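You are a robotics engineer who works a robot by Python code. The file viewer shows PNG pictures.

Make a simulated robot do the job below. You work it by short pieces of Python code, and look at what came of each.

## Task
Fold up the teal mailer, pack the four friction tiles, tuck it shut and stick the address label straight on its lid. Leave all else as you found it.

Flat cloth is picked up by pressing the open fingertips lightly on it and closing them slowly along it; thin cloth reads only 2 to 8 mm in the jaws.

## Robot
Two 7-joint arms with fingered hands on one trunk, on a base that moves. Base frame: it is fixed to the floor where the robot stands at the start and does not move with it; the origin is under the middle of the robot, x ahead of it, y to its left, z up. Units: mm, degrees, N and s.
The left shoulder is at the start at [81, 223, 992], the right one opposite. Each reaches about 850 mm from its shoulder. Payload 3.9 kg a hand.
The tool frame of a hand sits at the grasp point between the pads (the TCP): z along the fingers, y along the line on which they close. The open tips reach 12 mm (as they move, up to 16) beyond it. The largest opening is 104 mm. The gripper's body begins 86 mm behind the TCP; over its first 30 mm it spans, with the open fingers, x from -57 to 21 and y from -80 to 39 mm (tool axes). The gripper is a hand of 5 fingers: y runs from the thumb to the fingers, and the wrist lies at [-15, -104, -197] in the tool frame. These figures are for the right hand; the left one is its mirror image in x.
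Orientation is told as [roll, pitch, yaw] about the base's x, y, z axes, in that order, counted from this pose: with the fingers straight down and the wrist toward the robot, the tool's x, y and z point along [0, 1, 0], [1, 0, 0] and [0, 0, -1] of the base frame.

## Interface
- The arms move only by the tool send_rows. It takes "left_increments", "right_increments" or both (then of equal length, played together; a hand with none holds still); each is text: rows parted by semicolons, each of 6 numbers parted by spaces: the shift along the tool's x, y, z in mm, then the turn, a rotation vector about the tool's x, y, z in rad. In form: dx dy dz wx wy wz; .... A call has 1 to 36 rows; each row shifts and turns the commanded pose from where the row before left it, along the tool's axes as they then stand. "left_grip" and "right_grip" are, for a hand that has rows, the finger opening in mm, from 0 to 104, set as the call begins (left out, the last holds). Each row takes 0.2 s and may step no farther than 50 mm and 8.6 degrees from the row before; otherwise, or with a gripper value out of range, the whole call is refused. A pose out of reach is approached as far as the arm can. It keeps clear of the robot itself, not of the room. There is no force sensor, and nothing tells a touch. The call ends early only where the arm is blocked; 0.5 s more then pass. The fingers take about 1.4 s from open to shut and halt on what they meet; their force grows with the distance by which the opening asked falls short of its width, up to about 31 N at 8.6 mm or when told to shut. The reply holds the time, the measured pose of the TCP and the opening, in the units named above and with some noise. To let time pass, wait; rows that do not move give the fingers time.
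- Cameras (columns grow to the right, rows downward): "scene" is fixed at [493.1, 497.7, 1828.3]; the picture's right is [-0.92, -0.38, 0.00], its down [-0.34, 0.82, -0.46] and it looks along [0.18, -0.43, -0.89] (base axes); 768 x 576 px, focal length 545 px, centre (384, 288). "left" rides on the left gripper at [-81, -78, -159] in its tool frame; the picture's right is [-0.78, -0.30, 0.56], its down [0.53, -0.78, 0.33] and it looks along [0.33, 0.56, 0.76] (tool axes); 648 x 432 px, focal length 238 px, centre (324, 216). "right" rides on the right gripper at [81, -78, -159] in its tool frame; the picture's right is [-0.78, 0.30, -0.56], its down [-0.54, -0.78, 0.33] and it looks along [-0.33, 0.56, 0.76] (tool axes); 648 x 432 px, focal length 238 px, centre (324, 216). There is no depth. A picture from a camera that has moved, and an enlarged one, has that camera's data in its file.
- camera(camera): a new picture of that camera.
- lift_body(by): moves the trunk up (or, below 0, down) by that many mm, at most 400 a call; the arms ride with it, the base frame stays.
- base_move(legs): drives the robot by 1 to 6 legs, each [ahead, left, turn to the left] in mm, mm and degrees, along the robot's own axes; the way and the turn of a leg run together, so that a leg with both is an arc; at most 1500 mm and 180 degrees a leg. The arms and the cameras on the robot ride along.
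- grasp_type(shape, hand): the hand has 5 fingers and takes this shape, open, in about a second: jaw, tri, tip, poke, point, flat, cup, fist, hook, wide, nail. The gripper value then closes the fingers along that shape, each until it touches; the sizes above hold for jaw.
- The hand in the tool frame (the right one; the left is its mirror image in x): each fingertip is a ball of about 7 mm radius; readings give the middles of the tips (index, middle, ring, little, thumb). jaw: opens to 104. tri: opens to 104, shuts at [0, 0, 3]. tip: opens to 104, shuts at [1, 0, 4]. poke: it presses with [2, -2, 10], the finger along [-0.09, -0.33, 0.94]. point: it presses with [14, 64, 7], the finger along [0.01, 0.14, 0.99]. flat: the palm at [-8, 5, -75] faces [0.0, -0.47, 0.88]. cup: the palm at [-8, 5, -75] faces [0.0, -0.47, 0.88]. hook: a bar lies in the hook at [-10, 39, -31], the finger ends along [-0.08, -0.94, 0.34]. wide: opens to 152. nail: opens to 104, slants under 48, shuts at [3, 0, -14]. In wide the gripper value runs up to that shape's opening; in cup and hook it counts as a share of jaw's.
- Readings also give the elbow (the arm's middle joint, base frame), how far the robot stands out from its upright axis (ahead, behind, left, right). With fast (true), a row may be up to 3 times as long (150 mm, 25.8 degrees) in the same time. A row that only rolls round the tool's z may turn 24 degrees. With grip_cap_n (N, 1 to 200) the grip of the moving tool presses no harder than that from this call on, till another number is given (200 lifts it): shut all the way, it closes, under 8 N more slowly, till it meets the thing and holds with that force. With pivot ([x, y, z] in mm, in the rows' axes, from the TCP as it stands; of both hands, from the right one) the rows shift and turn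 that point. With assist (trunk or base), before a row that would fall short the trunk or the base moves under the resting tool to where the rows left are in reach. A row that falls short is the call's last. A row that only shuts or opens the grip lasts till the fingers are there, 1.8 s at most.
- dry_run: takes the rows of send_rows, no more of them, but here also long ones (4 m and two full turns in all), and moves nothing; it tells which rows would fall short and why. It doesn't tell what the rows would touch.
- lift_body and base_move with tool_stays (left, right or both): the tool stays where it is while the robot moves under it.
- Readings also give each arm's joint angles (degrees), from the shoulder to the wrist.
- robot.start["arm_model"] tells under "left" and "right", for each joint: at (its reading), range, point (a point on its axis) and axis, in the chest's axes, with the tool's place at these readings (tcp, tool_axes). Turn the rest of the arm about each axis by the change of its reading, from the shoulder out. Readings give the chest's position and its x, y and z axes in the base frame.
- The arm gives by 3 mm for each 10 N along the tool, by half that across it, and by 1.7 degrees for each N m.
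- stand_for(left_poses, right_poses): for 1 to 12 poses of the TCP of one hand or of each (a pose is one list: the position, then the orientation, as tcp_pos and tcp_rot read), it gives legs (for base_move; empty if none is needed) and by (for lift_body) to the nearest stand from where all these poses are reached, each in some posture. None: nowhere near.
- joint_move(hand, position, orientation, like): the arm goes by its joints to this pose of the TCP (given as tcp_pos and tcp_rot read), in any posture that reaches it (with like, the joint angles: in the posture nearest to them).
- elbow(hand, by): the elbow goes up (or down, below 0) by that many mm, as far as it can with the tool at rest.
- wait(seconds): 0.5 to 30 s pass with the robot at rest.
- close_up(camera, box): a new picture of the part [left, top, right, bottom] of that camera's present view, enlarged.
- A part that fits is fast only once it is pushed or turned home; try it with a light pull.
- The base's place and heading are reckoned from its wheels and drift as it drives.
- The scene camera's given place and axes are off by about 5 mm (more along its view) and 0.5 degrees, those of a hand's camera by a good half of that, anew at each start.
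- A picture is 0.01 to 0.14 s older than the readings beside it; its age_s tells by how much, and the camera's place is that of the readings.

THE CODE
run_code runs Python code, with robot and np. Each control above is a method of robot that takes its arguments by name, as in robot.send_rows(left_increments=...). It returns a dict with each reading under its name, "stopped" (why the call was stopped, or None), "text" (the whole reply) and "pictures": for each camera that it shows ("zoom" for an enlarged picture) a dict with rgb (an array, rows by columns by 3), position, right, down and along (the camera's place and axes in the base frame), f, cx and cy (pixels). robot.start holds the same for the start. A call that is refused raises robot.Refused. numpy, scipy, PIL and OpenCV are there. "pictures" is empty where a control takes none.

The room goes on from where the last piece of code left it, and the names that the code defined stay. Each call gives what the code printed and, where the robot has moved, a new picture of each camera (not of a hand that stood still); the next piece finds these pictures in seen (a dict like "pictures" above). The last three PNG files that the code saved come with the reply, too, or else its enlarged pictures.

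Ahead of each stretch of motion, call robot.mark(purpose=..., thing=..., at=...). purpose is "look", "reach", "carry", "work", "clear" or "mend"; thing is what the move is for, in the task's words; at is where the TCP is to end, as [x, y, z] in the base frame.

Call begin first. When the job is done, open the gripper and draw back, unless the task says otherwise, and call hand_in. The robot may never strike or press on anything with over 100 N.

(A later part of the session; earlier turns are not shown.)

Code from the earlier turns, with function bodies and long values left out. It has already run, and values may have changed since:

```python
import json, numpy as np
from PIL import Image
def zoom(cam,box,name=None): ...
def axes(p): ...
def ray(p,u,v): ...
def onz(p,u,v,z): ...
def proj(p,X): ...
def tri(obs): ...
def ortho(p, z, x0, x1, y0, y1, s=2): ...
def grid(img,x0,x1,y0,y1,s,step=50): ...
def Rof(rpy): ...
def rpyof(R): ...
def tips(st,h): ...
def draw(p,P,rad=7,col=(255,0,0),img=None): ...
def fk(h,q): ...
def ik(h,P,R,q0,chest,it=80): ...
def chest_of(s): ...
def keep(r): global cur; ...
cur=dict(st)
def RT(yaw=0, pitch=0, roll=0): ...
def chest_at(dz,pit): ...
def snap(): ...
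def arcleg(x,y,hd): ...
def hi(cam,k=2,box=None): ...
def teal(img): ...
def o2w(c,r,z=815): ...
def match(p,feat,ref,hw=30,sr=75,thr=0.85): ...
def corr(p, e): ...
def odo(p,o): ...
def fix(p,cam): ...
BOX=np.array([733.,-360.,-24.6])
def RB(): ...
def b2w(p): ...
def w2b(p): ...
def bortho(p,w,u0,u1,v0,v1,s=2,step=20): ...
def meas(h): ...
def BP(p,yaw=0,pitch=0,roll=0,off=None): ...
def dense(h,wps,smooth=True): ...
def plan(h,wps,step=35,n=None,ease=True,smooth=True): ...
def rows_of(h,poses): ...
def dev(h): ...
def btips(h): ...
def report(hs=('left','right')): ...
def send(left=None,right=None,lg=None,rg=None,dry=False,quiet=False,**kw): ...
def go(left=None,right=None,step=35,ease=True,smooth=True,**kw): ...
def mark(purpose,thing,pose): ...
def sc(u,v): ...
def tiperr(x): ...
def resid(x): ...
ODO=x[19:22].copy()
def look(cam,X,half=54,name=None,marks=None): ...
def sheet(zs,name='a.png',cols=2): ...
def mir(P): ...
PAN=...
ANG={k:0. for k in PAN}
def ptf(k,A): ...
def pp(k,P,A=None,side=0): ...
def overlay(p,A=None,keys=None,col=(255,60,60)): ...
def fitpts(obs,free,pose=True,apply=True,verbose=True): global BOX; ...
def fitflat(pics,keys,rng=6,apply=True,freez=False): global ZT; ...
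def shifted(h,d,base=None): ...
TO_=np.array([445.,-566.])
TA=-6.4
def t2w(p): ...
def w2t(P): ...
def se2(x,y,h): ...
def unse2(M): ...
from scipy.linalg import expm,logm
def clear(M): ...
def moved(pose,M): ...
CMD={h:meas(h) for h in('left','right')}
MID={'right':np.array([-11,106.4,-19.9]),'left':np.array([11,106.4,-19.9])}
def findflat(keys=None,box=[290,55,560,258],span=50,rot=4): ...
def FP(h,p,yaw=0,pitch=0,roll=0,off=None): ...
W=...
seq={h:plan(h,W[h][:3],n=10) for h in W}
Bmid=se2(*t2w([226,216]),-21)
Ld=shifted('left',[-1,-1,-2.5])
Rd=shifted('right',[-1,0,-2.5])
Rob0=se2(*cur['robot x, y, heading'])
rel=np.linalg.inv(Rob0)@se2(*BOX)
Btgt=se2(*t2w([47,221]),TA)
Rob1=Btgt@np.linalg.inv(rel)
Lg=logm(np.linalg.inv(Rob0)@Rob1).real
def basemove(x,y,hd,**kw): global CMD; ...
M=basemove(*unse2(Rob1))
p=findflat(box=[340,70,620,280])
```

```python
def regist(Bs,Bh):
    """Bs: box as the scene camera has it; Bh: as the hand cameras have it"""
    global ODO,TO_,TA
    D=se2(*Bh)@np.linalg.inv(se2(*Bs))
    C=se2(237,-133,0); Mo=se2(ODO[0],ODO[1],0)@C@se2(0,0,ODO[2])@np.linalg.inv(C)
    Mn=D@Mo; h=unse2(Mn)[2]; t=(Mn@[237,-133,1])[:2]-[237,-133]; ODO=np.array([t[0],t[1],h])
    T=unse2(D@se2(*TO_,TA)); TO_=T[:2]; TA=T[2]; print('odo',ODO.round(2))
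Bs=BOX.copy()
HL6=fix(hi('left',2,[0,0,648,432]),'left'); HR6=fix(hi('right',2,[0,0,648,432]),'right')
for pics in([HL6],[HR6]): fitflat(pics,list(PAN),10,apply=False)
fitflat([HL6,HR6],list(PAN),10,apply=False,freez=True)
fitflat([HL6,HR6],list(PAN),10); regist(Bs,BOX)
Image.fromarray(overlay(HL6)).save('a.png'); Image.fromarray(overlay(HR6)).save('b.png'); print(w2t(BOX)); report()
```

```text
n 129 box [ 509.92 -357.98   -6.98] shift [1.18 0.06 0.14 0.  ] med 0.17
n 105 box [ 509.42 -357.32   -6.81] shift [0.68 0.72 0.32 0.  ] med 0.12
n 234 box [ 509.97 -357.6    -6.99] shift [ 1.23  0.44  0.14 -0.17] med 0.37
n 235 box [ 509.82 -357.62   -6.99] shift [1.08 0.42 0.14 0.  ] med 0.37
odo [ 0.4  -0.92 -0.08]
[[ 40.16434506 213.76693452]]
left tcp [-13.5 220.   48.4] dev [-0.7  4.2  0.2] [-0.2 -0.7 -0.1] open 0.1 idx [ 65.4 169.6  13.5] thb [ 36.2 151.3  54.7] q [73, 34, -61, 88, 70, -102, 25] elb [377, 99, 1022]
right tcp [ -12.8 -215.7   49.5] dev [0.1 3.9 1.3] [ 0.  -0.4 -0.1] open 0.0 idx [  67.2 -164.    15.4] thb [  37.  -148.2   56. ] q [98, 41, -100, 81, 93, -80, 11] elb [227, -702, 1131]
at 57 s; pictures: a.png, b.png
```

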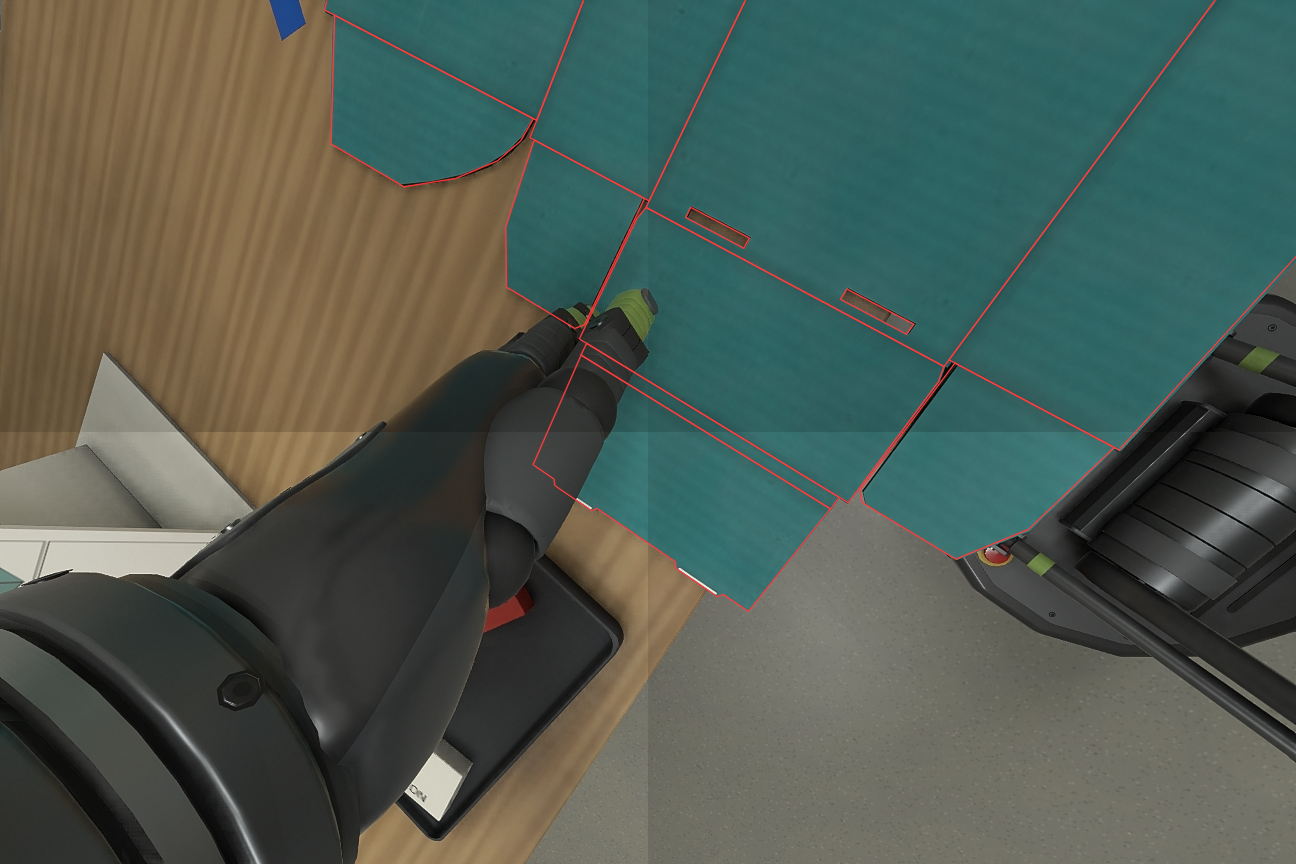

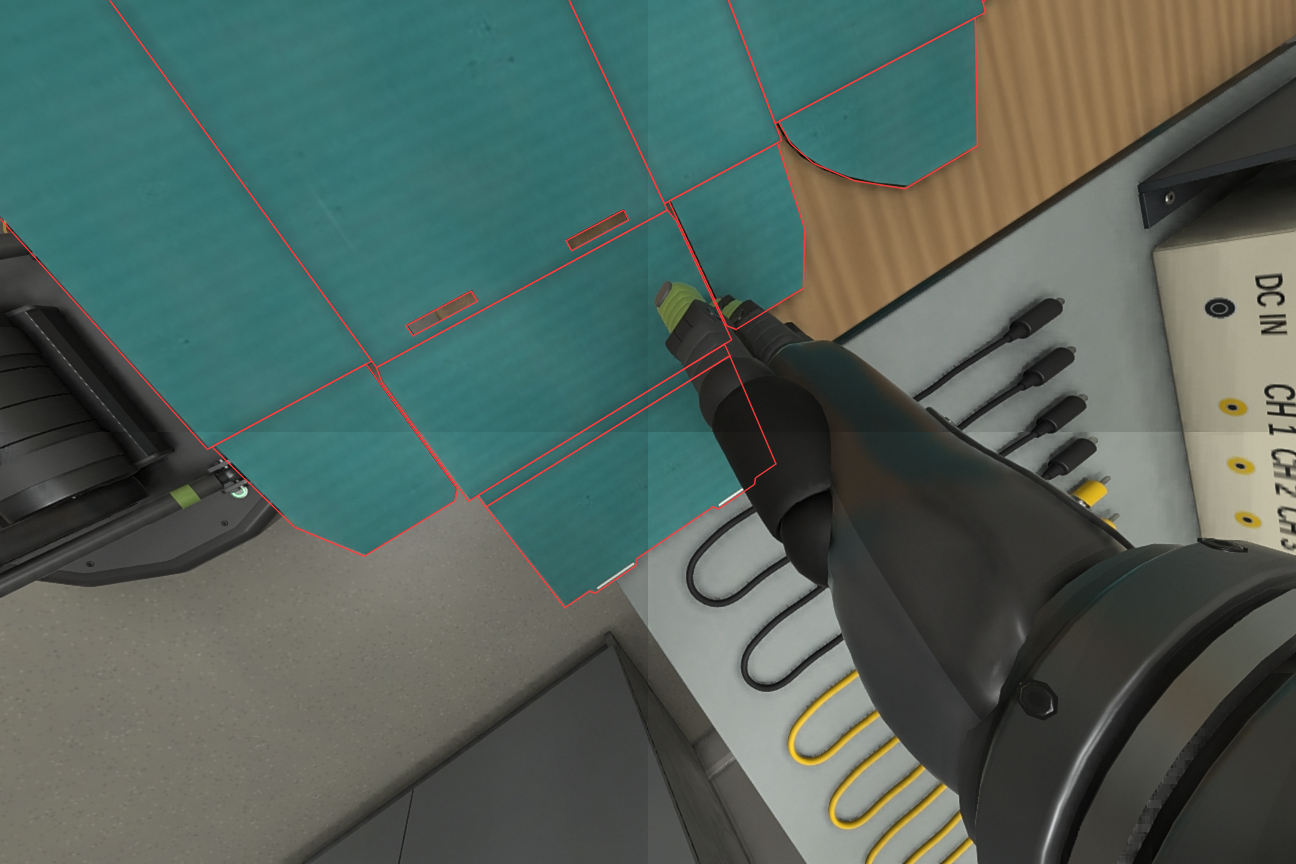

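```python
CMD={h:meas(h) for h in('left','right')}
def chain(h,*parts):
    """parts: (waypoints, rows or None, dict of plan options)"""
    c0=CMD[h]; out=[]
    for prt in parts:
        w,n=prt[0],prt[1]; o=prt[2] if len(prt)>2 else {}
        out+=plan(h,w if isinstance(w,list) else [w],n=n,**o); CMD[h]=out[-1]
    CMD[h]=c0; return out
def ikcheck(h,seq,every=2):
    q=np.array(cur[h+'_joint angles']); ch=chest_of(cur)
    for i,(P,R) in enumerate(seq):
        if i%every==0 or i==len(seq)-1:
            q,e,a,el=ik(h,P,R,q,ch,40); print(i,q.round().astype(int).tolist(),round(e),round(a),el.round().astype(int).tolist())
Lseq=chain('left',([FP('left',[78,186,30],25,-35),FP('left',[15,60,35],16,-40),FP('left',[8,40,16],15,-40)],12),([FP('left',[8,40,2.5],15,-40)],3))
Rseq=chain('right',([FP('right',[78,-186,30],25,-33),FP('right',[-60,-120,50],32,-8),FP('right',[-170,-75,22],35,12),FP('right',[-172,-68,-18],35,16),FP('right',[-125,-50,-17],35,16)],19))
send(Lseq,Rseq,dry=True); ikcheck('right',Rseq,3); ikcheck('left',Lseq,5)
```

```text
right hand would fall short: row 11, 12, 13, 14 (row 11: joint 4 at its end (1 is at the shoulder); short by 30.0 mm and 4.0 degrees; another posture of the arm reaches the last pose; with assist the robot looks for a place from which the rows are in reach)
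left fingertips at the last pose, as now bent (base frame): [[509.0, -338.0, 832.0], [522.0, -319.0, 822.0], [528.0, -297.0, 831.0], [527.0, -273.0, 855.0], [485.0, -359.0, 875.0]]
right fingertips at the last pose, as now bent (base frame): [[360.0, -376.0, 805.0], [379.0, -391.0, 802.0], [382.0, -415.0, 805.0], [370.0, -446.0, 811.0], [308.0, -372.0, 815.0]]
0 [96, 43, -93, 82, 91, -84, 11] 0 0 [218, -708, 1122]
3 [93, 53, -88, 99, 86, -79, 16] 0 0 [172, -740, 1109]
6 [85, 65, -83, 123, 75, -69, 26] 0 0 [105, -770, 1092]
9 [70, 77, -80, 144, 54, -56, 37] 0 0 [33, -783, 1081]
12 [30, 85, -66, 144, 24, -29, 45] 24 6 [-24, -782, 1077]
15 [12, 76, -66, 143, -18, -36, 67] 0 0 [-30, -771, 1025]
18 [20, 68, -64, 139, -2, -38, 55] 0 0 [-3, -759, 988]
0 [88, 37, -81, 87, 83, -92, 28] 0 0 [384, 111, 1088]
5 [97, 30, -92, 89, 92, -90, 42] 0 0 [398, 76, 1128]
10 [99, 18, -95, 88, 97, -88, 57] 0 0 [411, 5, 1139]
14 [97, 16, -96, 87, 94, -86, 58] 0 0 [412, -4, 1125]
at 57 s; pictures: scene
```

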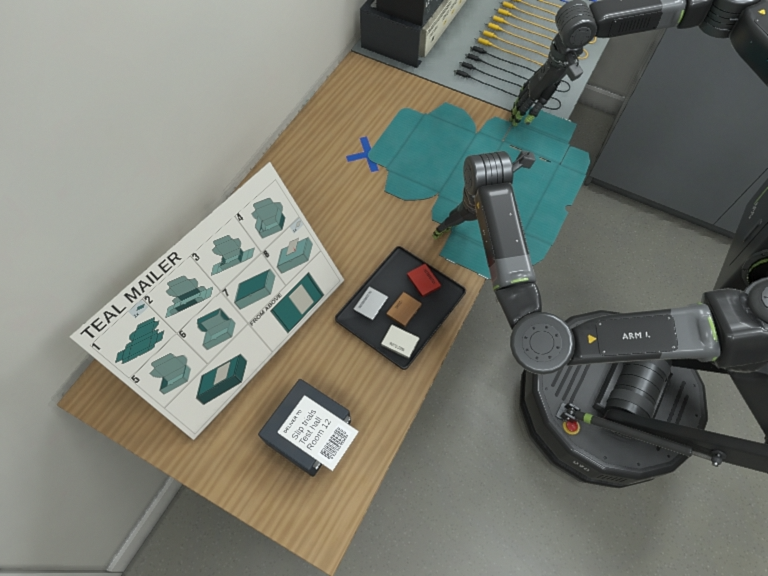

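```python
Rseq=chain('right',([FP('right',[78,-186,28],27,-32),FP('right',[-20,-130,30],42,8),FP('right',[-120,-85,26],46,17),FP('right',[-166,-72,14],47,18),FP('right',[-168,-70,-16],47,18),FP('right',[-128,-38,-17],45,17)],21))
def arcF(th,rho=50,off=8.4):
    t=np.radians(th); return np.array([-71.3-rho*np.cos(t)-off*np.sin(t),0,1.4+rho*np.sin(t)-off*np.cos(t)])
RING={'right':np.array([-33.2,97,-23]),'left':np.array([33.2,97,-23])}
Farc=[FP('right',arcF(t,47,8.4-2.4*min(1,t/70))+[0,-60,0],45,17-5*t/112,off=RING['right']) for t in (0,15,30,45,60,75,90,101,112)]
send(Lseq,Rseq+Farc,dry=True); ikcheck('right',Rseq+Farc,3)
for P,R in Farc[::2]: print(w2b(P+np.array(cur['right_fingertips'])@R.T).round().tolist())
```

```text
every row is in reach
left fingertips at the last pose, as now bent (base frame): [[509.0, -338.0, 832.0], [522.0, -319.0, 822.0], [528.0, -297.0, 831.0], [527.0, -273.0, 855.0], [485.0, -359.0, 875.0]]
right fingertips at the last pose, as now bent (base frame): [[415.0, -373.0, 869.0], [436.0, -385.0, 865.0], [444.0, -408.0, 869.0], [438.0, -441.0, 877.0], [364.0, -378.0, 882.0]]
0 [96, 44, -92, 83, 90, -83, 9] 0 0 [213, -712, 1120]
3 [90, 53, -86, 96, 86, -75, 8] 0 0 [168, -742, 1099]
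6 [78, 63, -79, 108, 80, -60, 7] 0 0 [111, -766, 1074]
9 [63, 73, -76, 119, 73, -38, 3] 0 0 [47, -779, 1063]
12 [49, 81, -74, 130, 55, -23, 13] 0 0 [2, -783, 1069]
15 [28, 85, -68, 140, 10, -16, 46] 0 0 [-29, -782, 1079]
18 [20, 80, -67, 136, -3, -16, 53] 0 0 [-25, -777, 1048]
21 [30, 72, -69, 136, 13, -26, 41] 0 0 [7, -769, 1013]
24 [38, 74, -69, 140, 27, -33, 35] 0 0 [16, -774, 1030]
27 [46, 71, -67, 137, 42, -38, 27] 0 0 [39, -772, 1029]
29 [48, 68, -66, 134, 47, -40, 23] 0 0 [52, -768, 1021]
[[-152.0, -28.0, -5.0], [-128.0, -38.0, -8.0], [-118.0, -60.0, -6.0], [-121.0, -93.0, 1.0], [-202.0, -40.0, 4.0]]
[[-149.0, -28.0, 21.0], [-126.0, -38.0, 17.0], [-115.0, -60.0, 20.0], [-118.0, -93.0, 27.0], [-200.0, -40.0, 31.0]]
[[-134.0, -28.0, 41.0], [-110.0, -38.0, 37.0], [-100.0, -60.0, 40.0], [-103.0, -93.0, 48.0], [-184.0, -40.0, 52.0]]
[[-111.0, -28.0, 51.0], [-87.0, -38.0, 46.0], [-77.0, -60.0, 49.0], [-80.0, -92.0, 58.0], [-161.0, -40.0, 63.0]]
[[-93.0, -27.0, 50.0], [-69.0, -38.0, 45.0], [-59.0, -60.0, 48.0], [-62.0, -92.0, 57.0], [-143.0, -39.0, 63.0]]
at 57 s; pictures: scene
```

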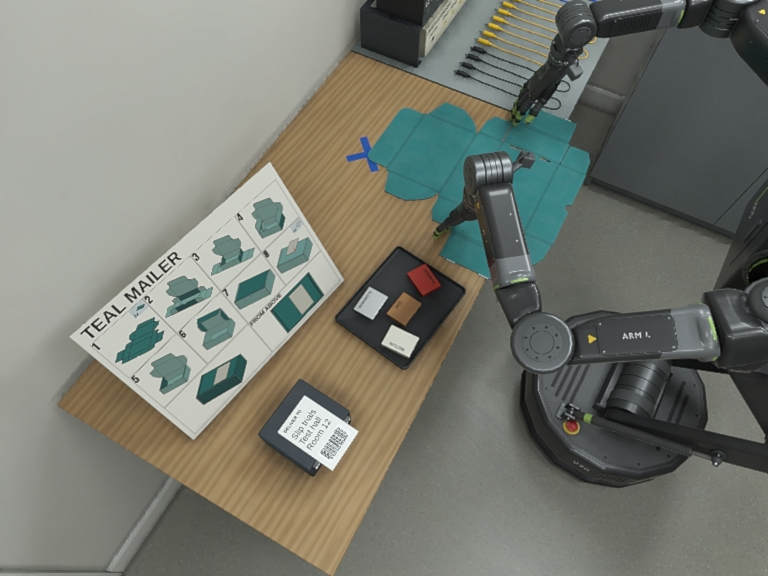

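```python
Rseq=chain('right',([FP('right',[78,-186,28],27,-32),FP('right',[-20,-130,32],42,8),FP('right',[-120,-85,28],46,17,3),FP('right',[-166,-72,14],47,18,6),FP('right',[-167,-69,-19],47,18,7),FP('right',[-129,-38,-19],45,17,7)],21))
Farc=[FP('right',arcF(t,48,8.4-2.4*min(1,t/70))+[0,-60,0],45,17-5*t/112,7,off=RING['right']) for t in (0,12,25,38,51,64,77,89,99,107,112,112)]
mark('reach','teal mailer front wall',Rseq[-1]); send(Lseq,Rseq)
mark('work','teal mailer front wall',Farc[-1]); send(right=Farc); report(['left']); print(btips('right').tolist(),btips('left').tolist())
```

```text
left tcp [-84.2  52.9  58.2] dev [ 1.8 -0.9  2.6] [-0.2 -1.6  0.1] open 0.1 idx [-0.2 18.  16.7] thb [-22.9  -6.1  59. ] q [84, 16, -79, 89, 80, -99, 59] elb [410, -4, 1062]
right tcp [-207.8  -93.5  -67.4] dev [1.1 0.3 0. ] [ 0.1 -0.3 -0.1] open 0.0 idx [-152.4  -28.6  -13. ] thb [-202.4  -42.    -1. ] q [52, 73, -94, 132, 4, -19, 60] elb [35, -776, 1039]
right tcp [-150.7  -95.     6.4] dev [-1.1  1.7 -3.5] [ 0.   0.5 -0.1] open 0.0 idx [-92.3 -26.3  52.4] thb [-141.1  -39.4   68.8] q [81, 70, -102, 132, 52, -27, 32] elb [75, -781, 1083]
left tcp [-79.6  51.9  59.5] dev [ 6.3 -1.9  3.9] [-0.2 -3.3  0.6] open 0.1 idx [ 5.8 17.7 20.4] thb [-17.9  -6.5  62.1] q [84, 17, -79, 90, 79, -98, 60] elb [408, 0, 1062]
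[[-92.3, -26.3, 52.4], [-70.0, -37.2, 39.7], [-60.5, -59.4, 40.8], [-58.9, -90.1, 52.0], [-141.1, -39.4, 68.8]] [[5.8, 17.7, 20.4], [19.5, 38.2, 12.7], [18.7, 61.7, 19.5], [13.3, 85.3, 43.7], [-17.9, -6.5, 62.1]]
at 65 s; pictures: scene, right, left
```

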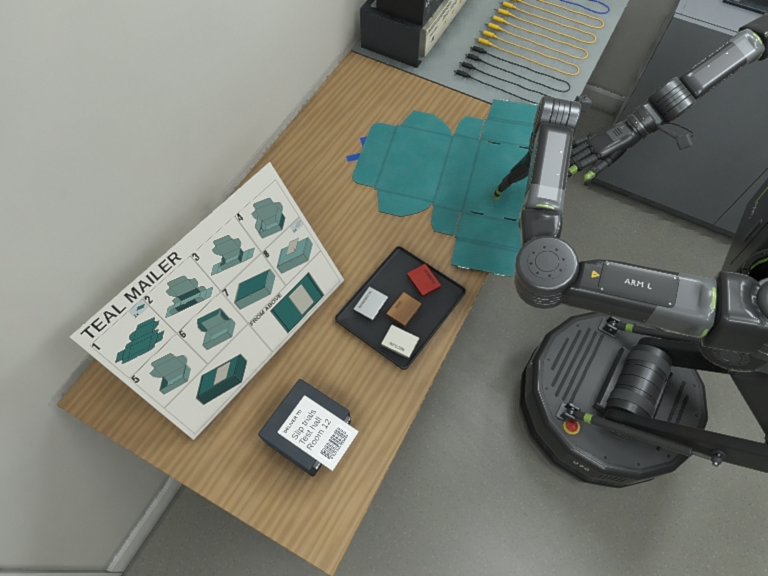

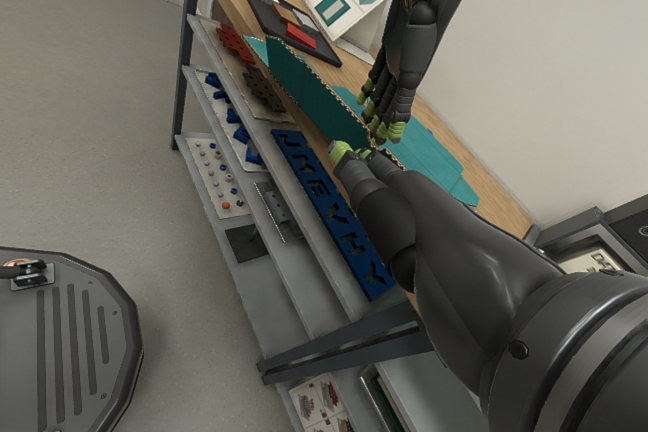

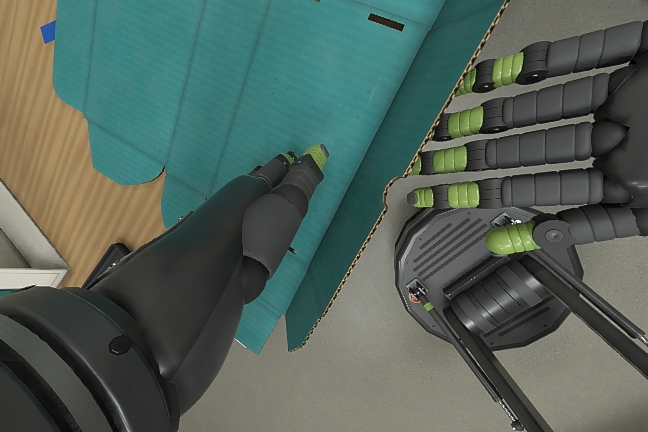

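```python
HL7=fix(hi('left',2,[0,0,648,432]),'left'); HR7=fix(zoom('right',[220,10,490,190]),'right')
p=findflat(keys=[k for k in PAN if k not in('F','eFL','eFR')],box=[340,70,620,280],rot=16); ANG['F']=70
Image.fromarray(overlay(p)).save('a.png'); Image.fromarray(overlay(HL7)).save('b.png'); Image.fromarray(overlay(HR7)).save('c.png'); print(btips('right').tolist(),btips('left').tolist())
```

```text
n 251 box [ 537.13 -359.06    6.26] shift [-1.33  2.09 -0.75  0.  ] med 0.37
moved by [27.3 -1.4 13.3] table coords [[ 67.5 215.3]] 12.5
[[-122.9, -0.0, 52.4], [-103.7, -15.8, 39.7], [-99.5, -39.5, 40.8], [-105.0, -69.8, 52.0], [-173.3, -1.6, 68.8]] [[-17.3, 20.3, 20.4], [0.7, 37.1, 12.7], [5.4, 60.2, 19.5], [5.5, 84.4, 43.7], [-45.9, 2.2, 62.1]]
at 65 s; pictures: a.png, b.png, c.png
```

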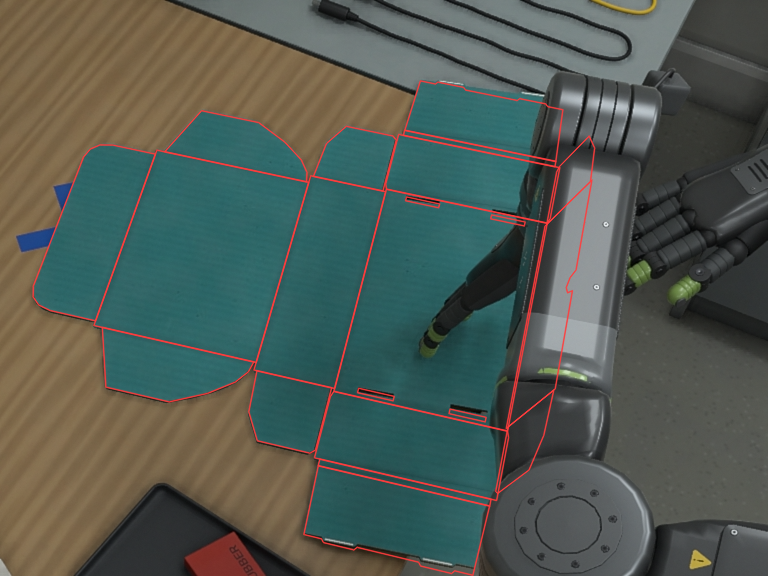

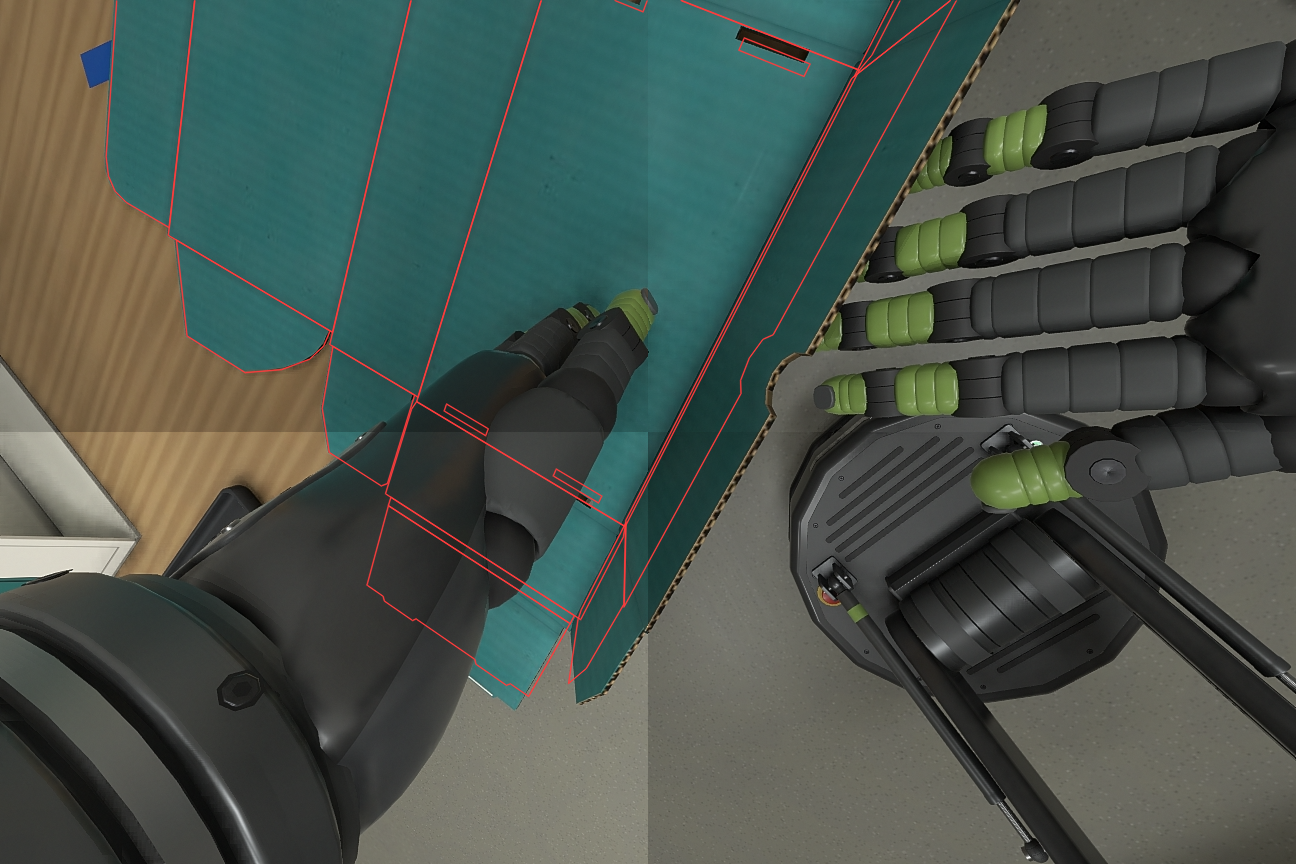

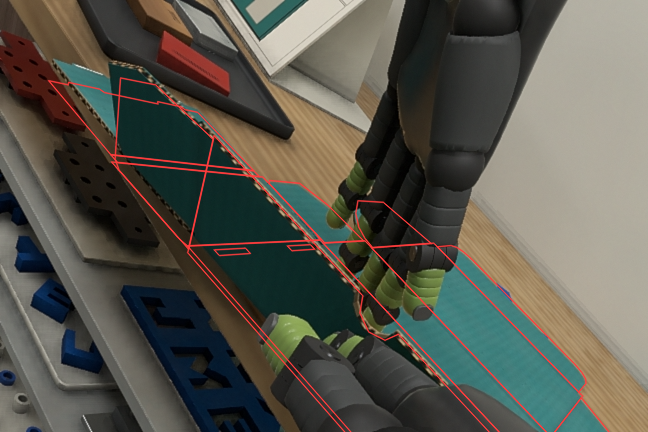

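```python
def HP(h,p,yaw=0,pitch=0,roll=0,off=None):
    s=1 if h=='right' else -1
    return BP(p,s*yaw,pitch,s*roll,off=off)
Rq=CMD['right'][1]
def at(h,p,off,R=None):
    R=CMD[h][1] if R is None else R
    return b2w(p)-R@np.asarray(off,float),R
Rback=[at('right',[-113,-35,30],RING['right']),FP('right',[-126,-25,9],40,16,7,off=RING['right'])]
Lup=[shifted('left',[0,0,30]),HP('left',[-30,-20,85],85,10,20)]
mark('mend','teal mailer front wall',Lup[-1])
Rs=plan('right',Rback,n=5); Ls=[CMD['left']]*3+plan('left',Lup,n=14)
send(Ls,Rs,dry=True)
send(Ls,Rs); r=keep(robot.grasp_type(shape='poke',hand='left')); print(cur['left_fingertips']); report()
```

```text
every row is in reach
left fingertips at the last pose, as now bent (base frame): [[530.0, -470.0, 947.0], [553.0, -477.0, 939.0], [572.0, -464.0, 932.0], [590.0, -435.0, 932.0], [500.0, -433.0, 972.0]]
right fingertips at the last pose, as now bent (base frame): [[382.0, -366.0, 836.0], [404.0, -375.0, 826.0], [414.0, -397.0, 826.0], [415.0, -429.0, 835.0], [332.0, -380.0, 850.0]]
left tcp [-30.1 -19.   83.5] dev [-0.1  1.  -1.5] [-0.3 -0.   0.1] open 0.1 idx [ -20.  -109.1  125.7] thb [-45.2 -68.8 150.8] q [71, 18, -60, 78, 93, -64, -14] elb [388, 14, 1000]
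right tcp [-216.8  -51.1  -36.2] dev [ 0.8 -0.  -0.8] [ 0.  -0.3  0.2] open 0.0 idx [-155.7    9.8   16.6] thb [-206.4    0.6   29.3] q [80, 70, -113, 128, 50, -12, 21] elb [72, -775, 1078]
[[-2.0, 2.4, 3.9], [8.8, -3.3, -41.6], [25.9, -6.4, -50.4], [37.8, -8.2, -55.0], [-14.1, 1.4, -40.2]]
left tcp [-30.2 -18.9  83.5] dev [-0.2  1.1 -1.5] [-0.3 -0.   0.1] open 0.1 idx [-32.9 -22.2  81. ] thb [-30.3 -13.  125.7] q [71, 18, -60, 78, 93, -64, -14] elb [388, 14, 1000]
right tcp [-216.8  -51.1  -36.2] dev [ 0.8 -0.  -0.8] [-0.1 -0.3  0.2] open 0.0 idx [-155.7    9.9   16.6] thb [-206.4    0.7   29.3] q [80, 70, -113, 128, 50, -12, 21] elb [72, -775, 1078]
at 71 s; pictures: scene, right, left
```

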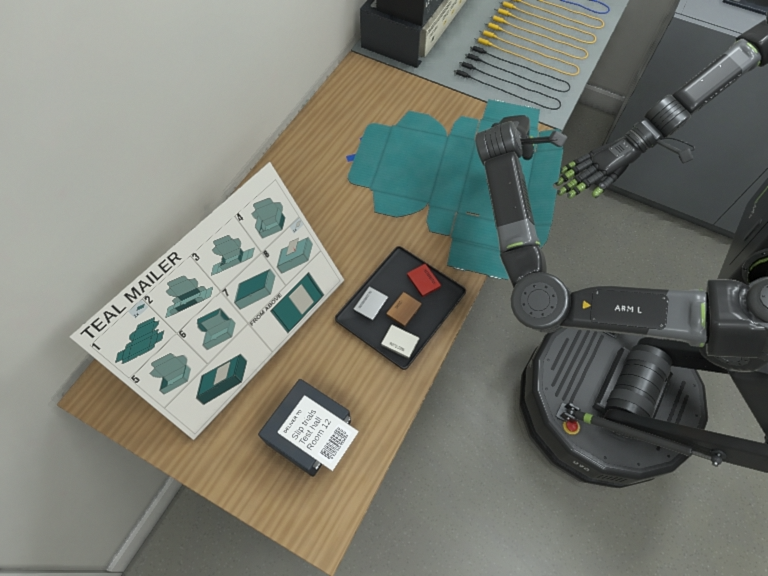

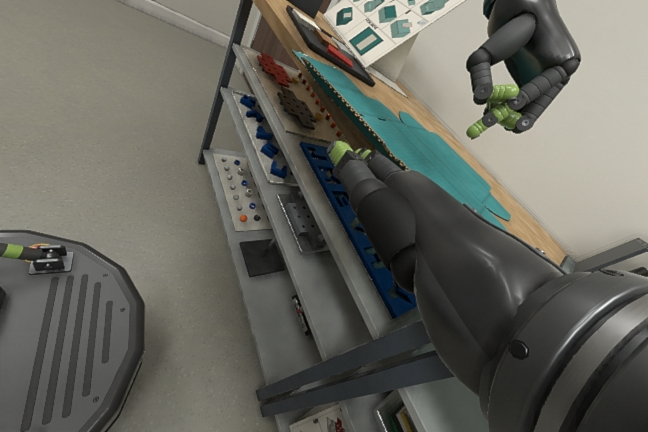

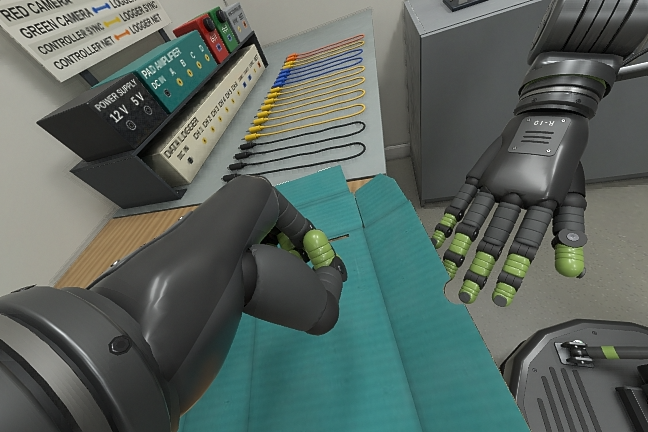

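```python
p=findflat(keys=[k for k in PAN if k not in('F','eFL','eFR')],box=[340,70,620,280],rot=4); ANG['F']=22
HL8=fix(zoom('left',[300,160,570,340]),'left'); HR8=fix(zoom('right',[260,30,476,174]),'right')
Image.fromarray(overlay(p)).save('a.png'); sheet([overlay(HL8),overlay(HR8)],'b.png'); sheet([look('right',tips(cur,'left')[0]+[0,0,30],75),look('left',tips(cur,'left')[0],75)],'c.png'); print(btips('right').tolist(),btips('left').tolist())
```

```text
n 284 box [ 546.67 -355.67    6.8 ] shift [-0.26  1.14 -0.46  0.  ] med 0.36
moved by [9.5 3.4 0.5] table coords [[ 76.6 219.7]] 13.1
[[-165.5, 9.1, 16.6], [-143.6, -3.5, 4.8], [-137.1, -25.5, 10.3], [-139.0, -57.9, 13.3], [-216.3, 0.4, 29.3]] [[-43.0, -24.1, 81.0], [-19.0, -8.4, 118.4], [-0.6, -2.4, 120.2], [11.8, 1.2, 120.0], [-40.3, -15.0, 125.7]]
at 71 s; pictures: a.png, b.png, c.png
```

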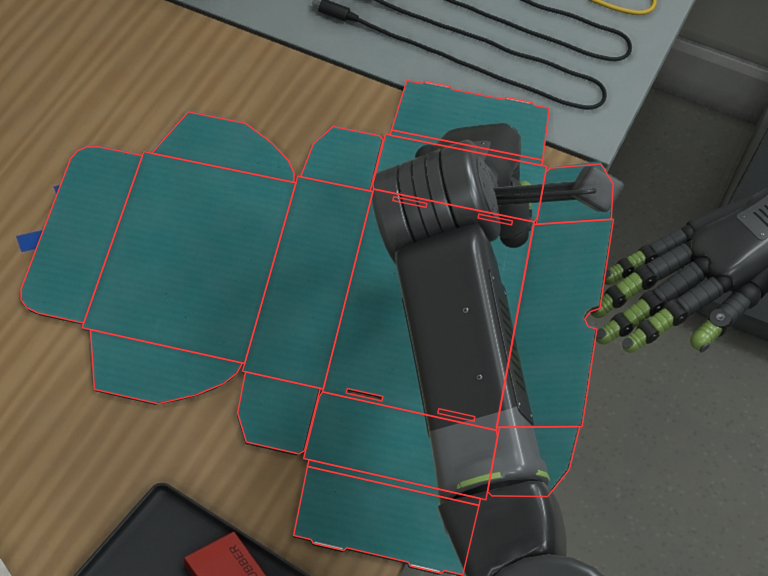

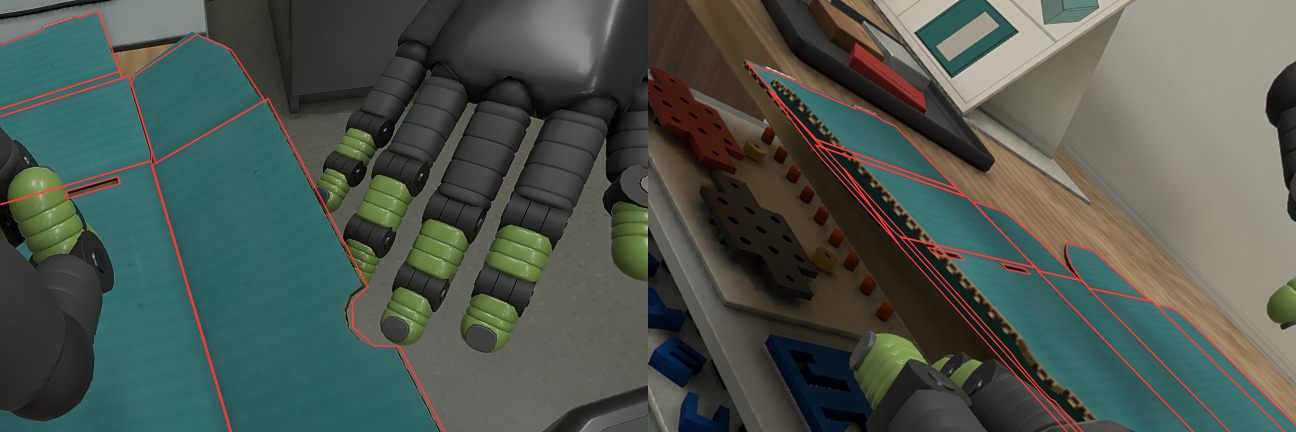

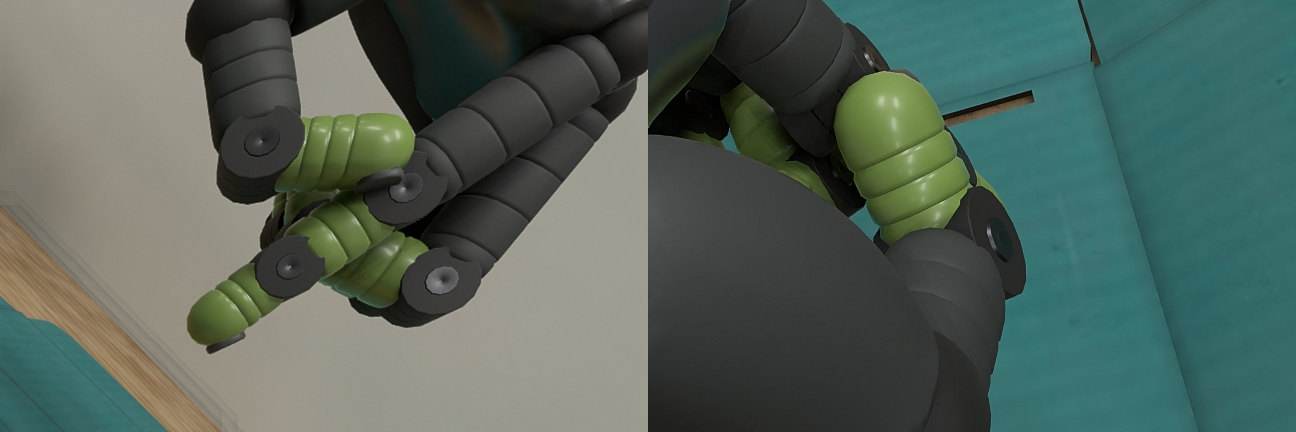

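```python
POKE={'left':np.array([-2,2.4,3.9]),'right':np.array([2,2.4,3.9])}
CMD={h:meas(h) for h in('left','right')}
Lh=HP('left',[-10,-40,1.0],85,14,15,off=POKE['left'])
Ls=chain('left',([HP('left',[-10,-40,16],85,14,15,off=POKE['left'])],5),([Lh],3))
Rs=plan('right',[FP('right',arcF(18,49,9)+[0,-30,0],42,16,6,off=RING['right'])],n=8)
mark('reach','teal mailer base',Lh); send(Ls,Rs); print(btips('left')[0],cur['left_fingertips'][0])
ths=(30,43,56,69,82,94,105,115,123,130,134,134)
Farc=[FP('right',arcF(t,np.interp(t,[30,100],[50,57]),np.interp(t,[20,90],[7.5,5]))+[np.interp(t,[20,70],[0,3]),-30,0],42,np.interp(t,[30,80,134],[16,8,-15]),5,off=RING['right']) for t in ths]
mark('work','teal mailer front wall',Farc[-1]); send(right=Farc); report(['left']); print(btips('right').tolist(),btips('left')[0])
```

```text
left tcp [ -6.1 -38.6  11.4] dev [ 1.5 -2.1  7.8] [-0.3 -0.2 -0.2] open 0.1 idx [ -9.6 -37.2   9.9] thb [ -2.4 -24.2  50. ] q [64, 14, -59, 67, 90, -56, -28] elb [371, -6, 965]
right tcp [-211.2  -59.4  -37.3] dev [-0.4  0.5 -0.2] [ 0.1  0.2 -0. ] open 0.0 idx [-152.1    4.1   14.9] thb [-202.5   -6.6   27.7] q [93, 66, -126, 123, 64, -6, 11] elb [98, -774, 1102]
[ -9.6 -37.2   9.9] [-2.9, -2.2, 1.8]
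right tcp [-128.7  -68.8   51.5] dev [-0.4  3.5 -0.1] [ 0.3 -0.2  0.7] open 0.0 idx [-64.    8.9  52.8] thb [-104.9    4.1   86.2] q [111, 42, -117, 105, 104, -50, -3] elb [216, -704, 1180]
left tcp [ -6.6 -37.4  12. ] dev [ 0.9 -0.9  8.4] [-0.4 -0.3 -0. ] open 0.1 idx [ -8.4 -40.4  10.5] thb [ -3.1 -22.9  50.5] q [65, 15, -60, 68, 90, -55, -28] elb [377, 0, 964]
[[-64.0, 8.9, 52.8], [-45.6, -6.5, 38.5], [-32.7, -24.3, 47.4], [-30.8, -55.3, 61.9], [-104.9, 4.1, 86.2]] [ -8.4 -40.4  10.5]
at 76 s; pictures: scene, right, left
```

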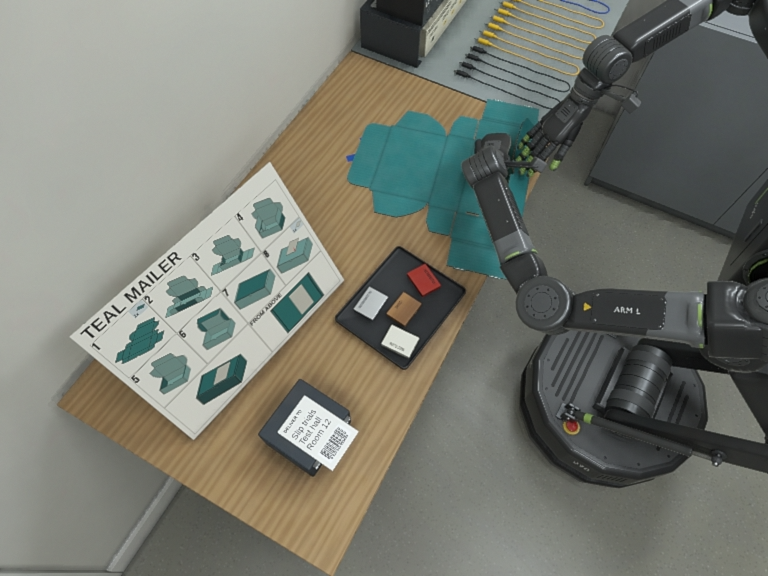

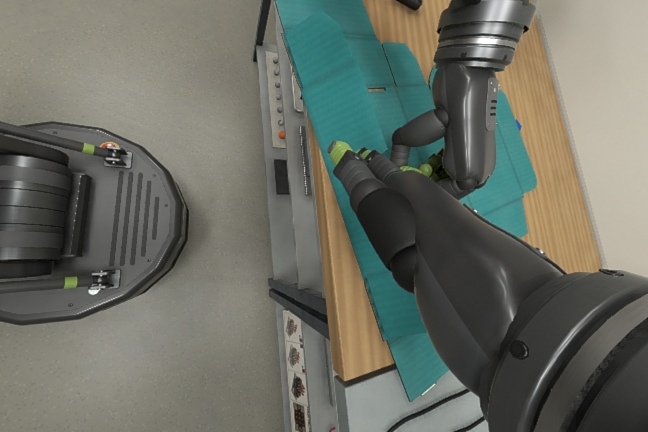

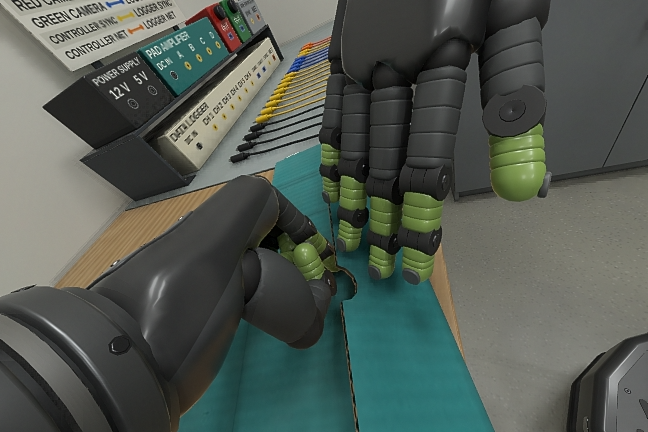

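```python
ANG['F']=130
zA=fix(zoom('left',[240,140,510,320]),'left'); zB=fix(zoom('right',[240,0,510,180]),'right'); iA,iB=overlay(zA),overlay(zB)
Rrel=[FP('right',[-70,-35,62],42,-12,5,off=RING['right']),FP('right',[-112,-60,62],45,-8,3,off=RING['right'])]
mark('clear','teal mailer front wall',Rrel[-1]); go(right=Rrel,step=18)
ANG['F']=92
zC=fix(zoom('left',[240,140,510,320]),'left'); zD=fix(zoom('right',[240,0,510,180]),'right')
sheet([iA,iB,overlay(zC),overlay(zD)])
```

```text
right tcp [-206.9 -104.9   54.6] dev [-1.   1.5  0.1] [ 0.1  0.3 -0.3] open 0.0 idx [-145.   -25.8   66.9] thb [-189.   -33.6   95.5] q [114, 62, -120, 122, 97, -46, -6] elb [120, -765, 1165]
at 78 s; pictures: scene, right, a.png
```

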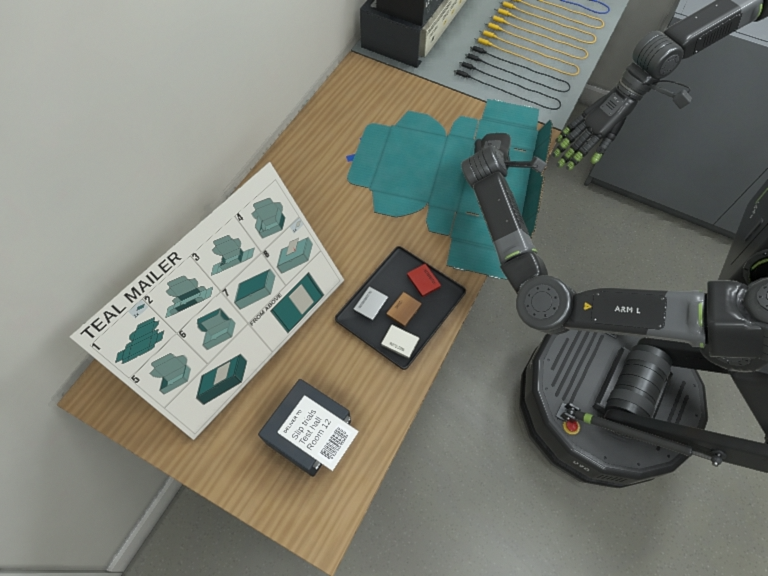

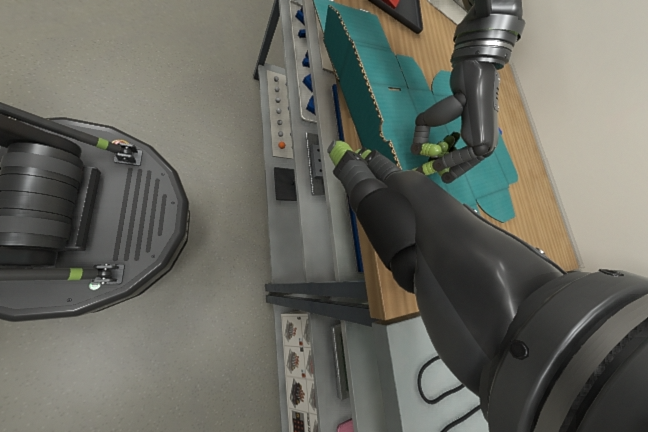

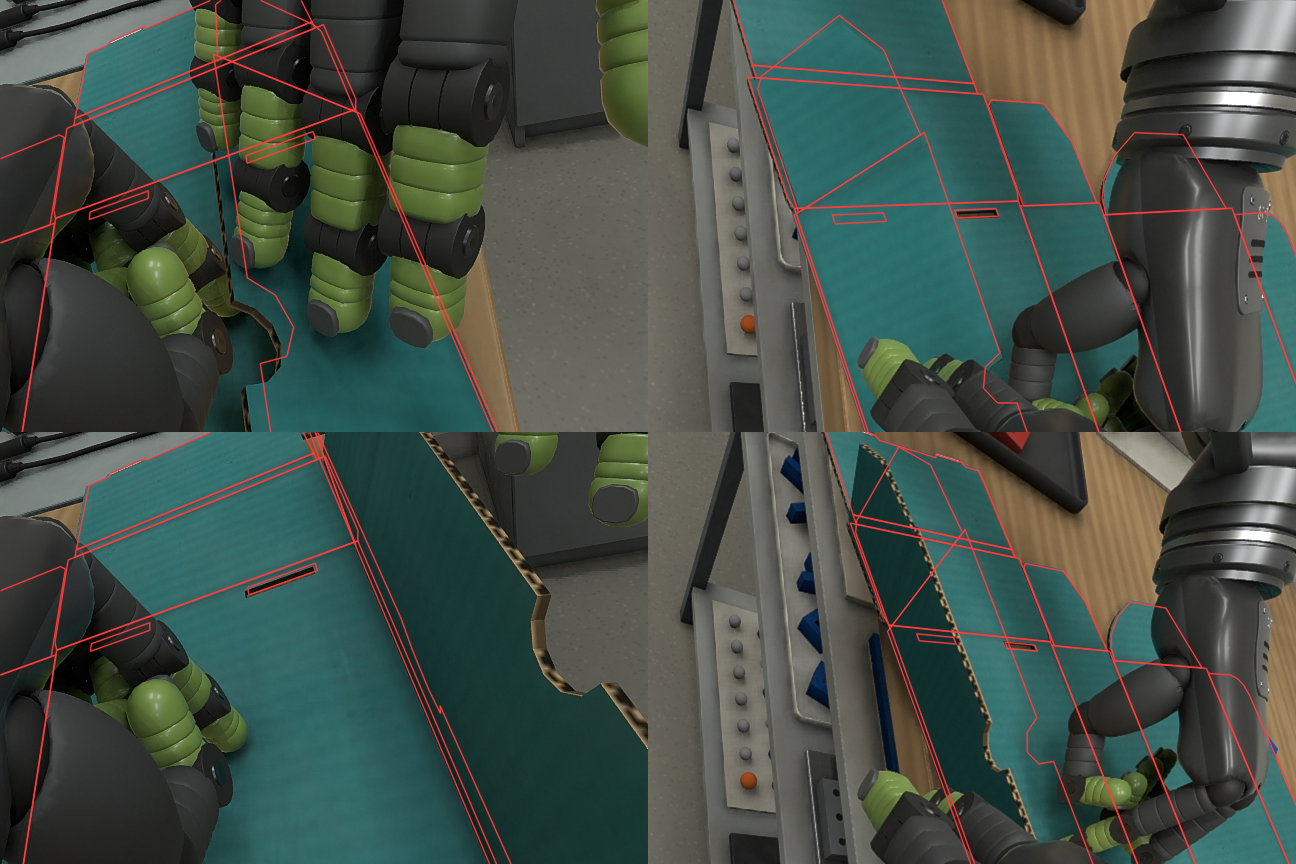

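```python
fitpts([(zC,(541,594-432),'F',(-138.3,-11),1),(zC,(603,686-432),'F',(-138.3,11),1),(zD,(992-648,768-432),'F',(-138.3,-11+22),-1)][:2],['F'],pose=False)
r=keep(robot.wait(seconds=2))
zC=fix(zoom('left',[240,140,510,320]),'left'); zD=fix(zoom('right',[240,0,510,180]),'right')
sheet([overlay(zC),overlay(zD)]); report()
```

```text
{'F': np.float64(68.7)} box [ 546.7 -355.7    6.8] shift [0. 0. 0.] res [-0.3, -1.3, -0.0, -2.2]
left tcp [ -6.5 -37.9  11.7] dev [ 1.  -1.4  8.1] [-0.4 -0.3 -0. ] open 0.1 idx [ -9.  -39.5   9.1] thb [ -3.  -23.4  50.2] q [65, 15, -60, 68, 90, -55, -28] elb [377, -4, 967]
right tcp [-206.9 -104.9   54.9] dev [-1.   1.5  0.4] [ 0.   0.3 -0.3] open 0.0 idx [-145.   -25.8   67. ] thb [-189.   -33.5   95.7] q [114, 62, -120, 122, 97, -46, -6] elb [120, -765, 1165]
at 80 s; pictures: scene, a.png
```

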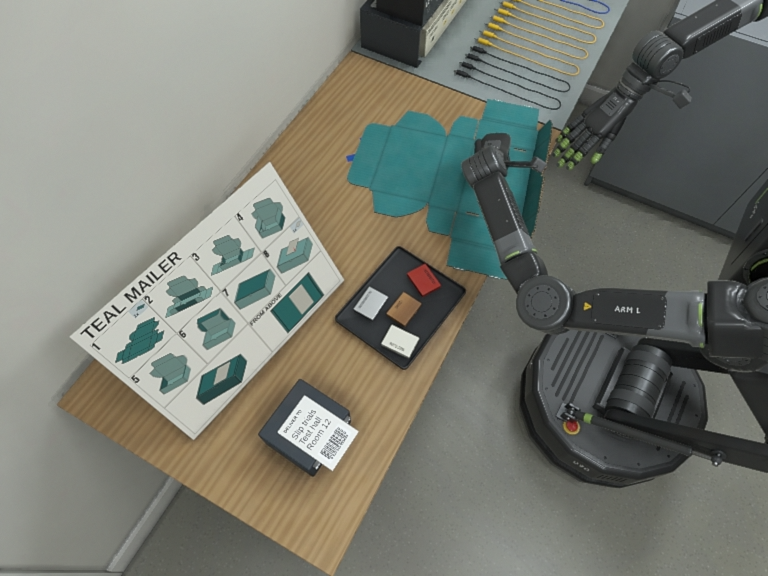

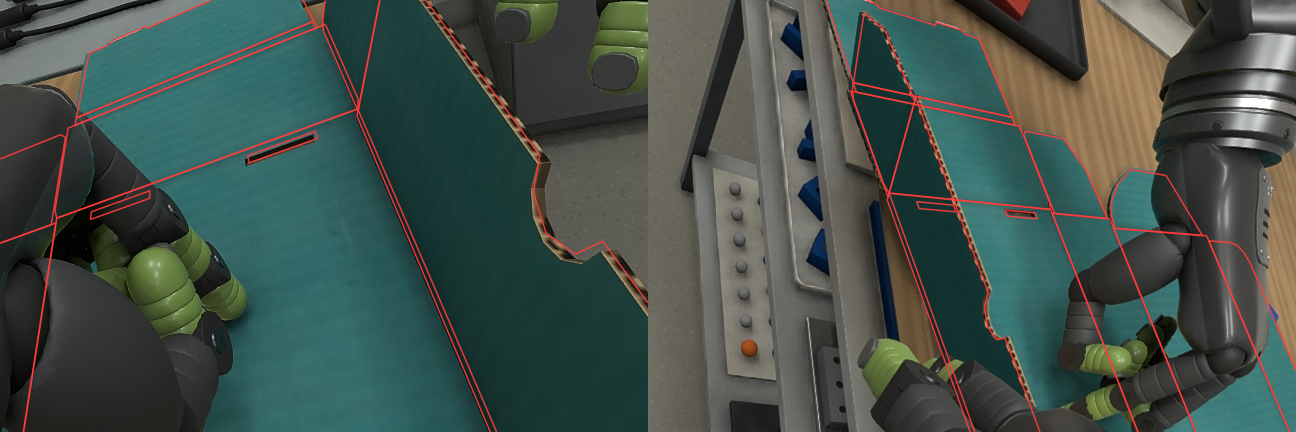

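```python
Lh=HP('left',[35,5,2.0],85,14,12,off=POKE['left'])
Ls=chain('left',([HP('left',[-8,-38,20],85,14,15,off=POKE['left']),HP('left',[35,5,20],85,14,12,off=POKE['left'])],5),([Lh],2))
Rs=plan('right',[FP('right',arcF(66,48,14)+[0,-35,0],40,-4,3)],n=7)
mark('reach','teal mailer base',Lh); send(Ls,Rs)
ths=(80,95,110,124,137,148,157,163,163)
Farc=[FP('right',arcF(t,np.interp(t,[80,120],[47,52]),np.interp(t,[80,140],[14,5]))+[0,-35,0],np.interp(t,[80,140],[40,34]),np.interp(t,[80,140],[-5,-18]),3) for t in ths]
mark('work','teal mailer front wall',Farc[-1]); send(right=Farc); report(['left']); print(btips('right').tolist(),btips('left')[0])
ANG['F']=163
zA=fix(zoom('left',[240,140,510,320]),'left'); zB=fix(zoom('right',[240,0,510,180]),'right'); sheet([overlay(zA),overlay(zB)])
```

```text
left tcp [38.4  8.5 11.7] dev [ 1.1 -0.   7. ] [ 0.  -0.2  0.1] open 0.1 idx [35.9  8.7  8.4] thb [39.9 22.5 50.5] q [65, 18, -57, 63, 93, -59, -37] elb [375, 15, 973]
right tcp [-194.4  -93.8   28.9] dev [-1.   1.4  1.2] [ 0.5 -0.4  0.1] open 0.0 idx [-127.1  -21.1   49.3] thb [-173.3  -26.5   74.8] q [109, 62, -121, 123, 87, -37, 4] elb [126, -764, 1153]
right tcp [-118.2  -84.7   38.7] dev [-0.5  1.8  2.8] [ 0.9 -1.8  0.1] open 0.0 idx [-42.9 -17.3  37.1] thb [-84.2 -14.6  70.3] q [111, 41, -119, 104, 98, -48, 8] elb [217, -700, 1184]
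left tcp [39.4  9.1 11.2] dev [2.1 0.6 6.5] [-0.2 -0.4  0.1] open 0.1 idx [37.   6.2  8.9] thb [40.8 23.2 50. ] q [66, 18, -57, 64, 94, -58, -37] elb [376, 16, 971]
[[-42.9, -17.3, 37.1], [-25.7, -32.0, 26.8], [-13.8, -56.2, 33.0], [-19.6, -84.0, 49.3], [-84.2, -14.6, 70.3]] [37.   6.2  8.9]
at 84 s; pictures: scene, right, left, a.png
```

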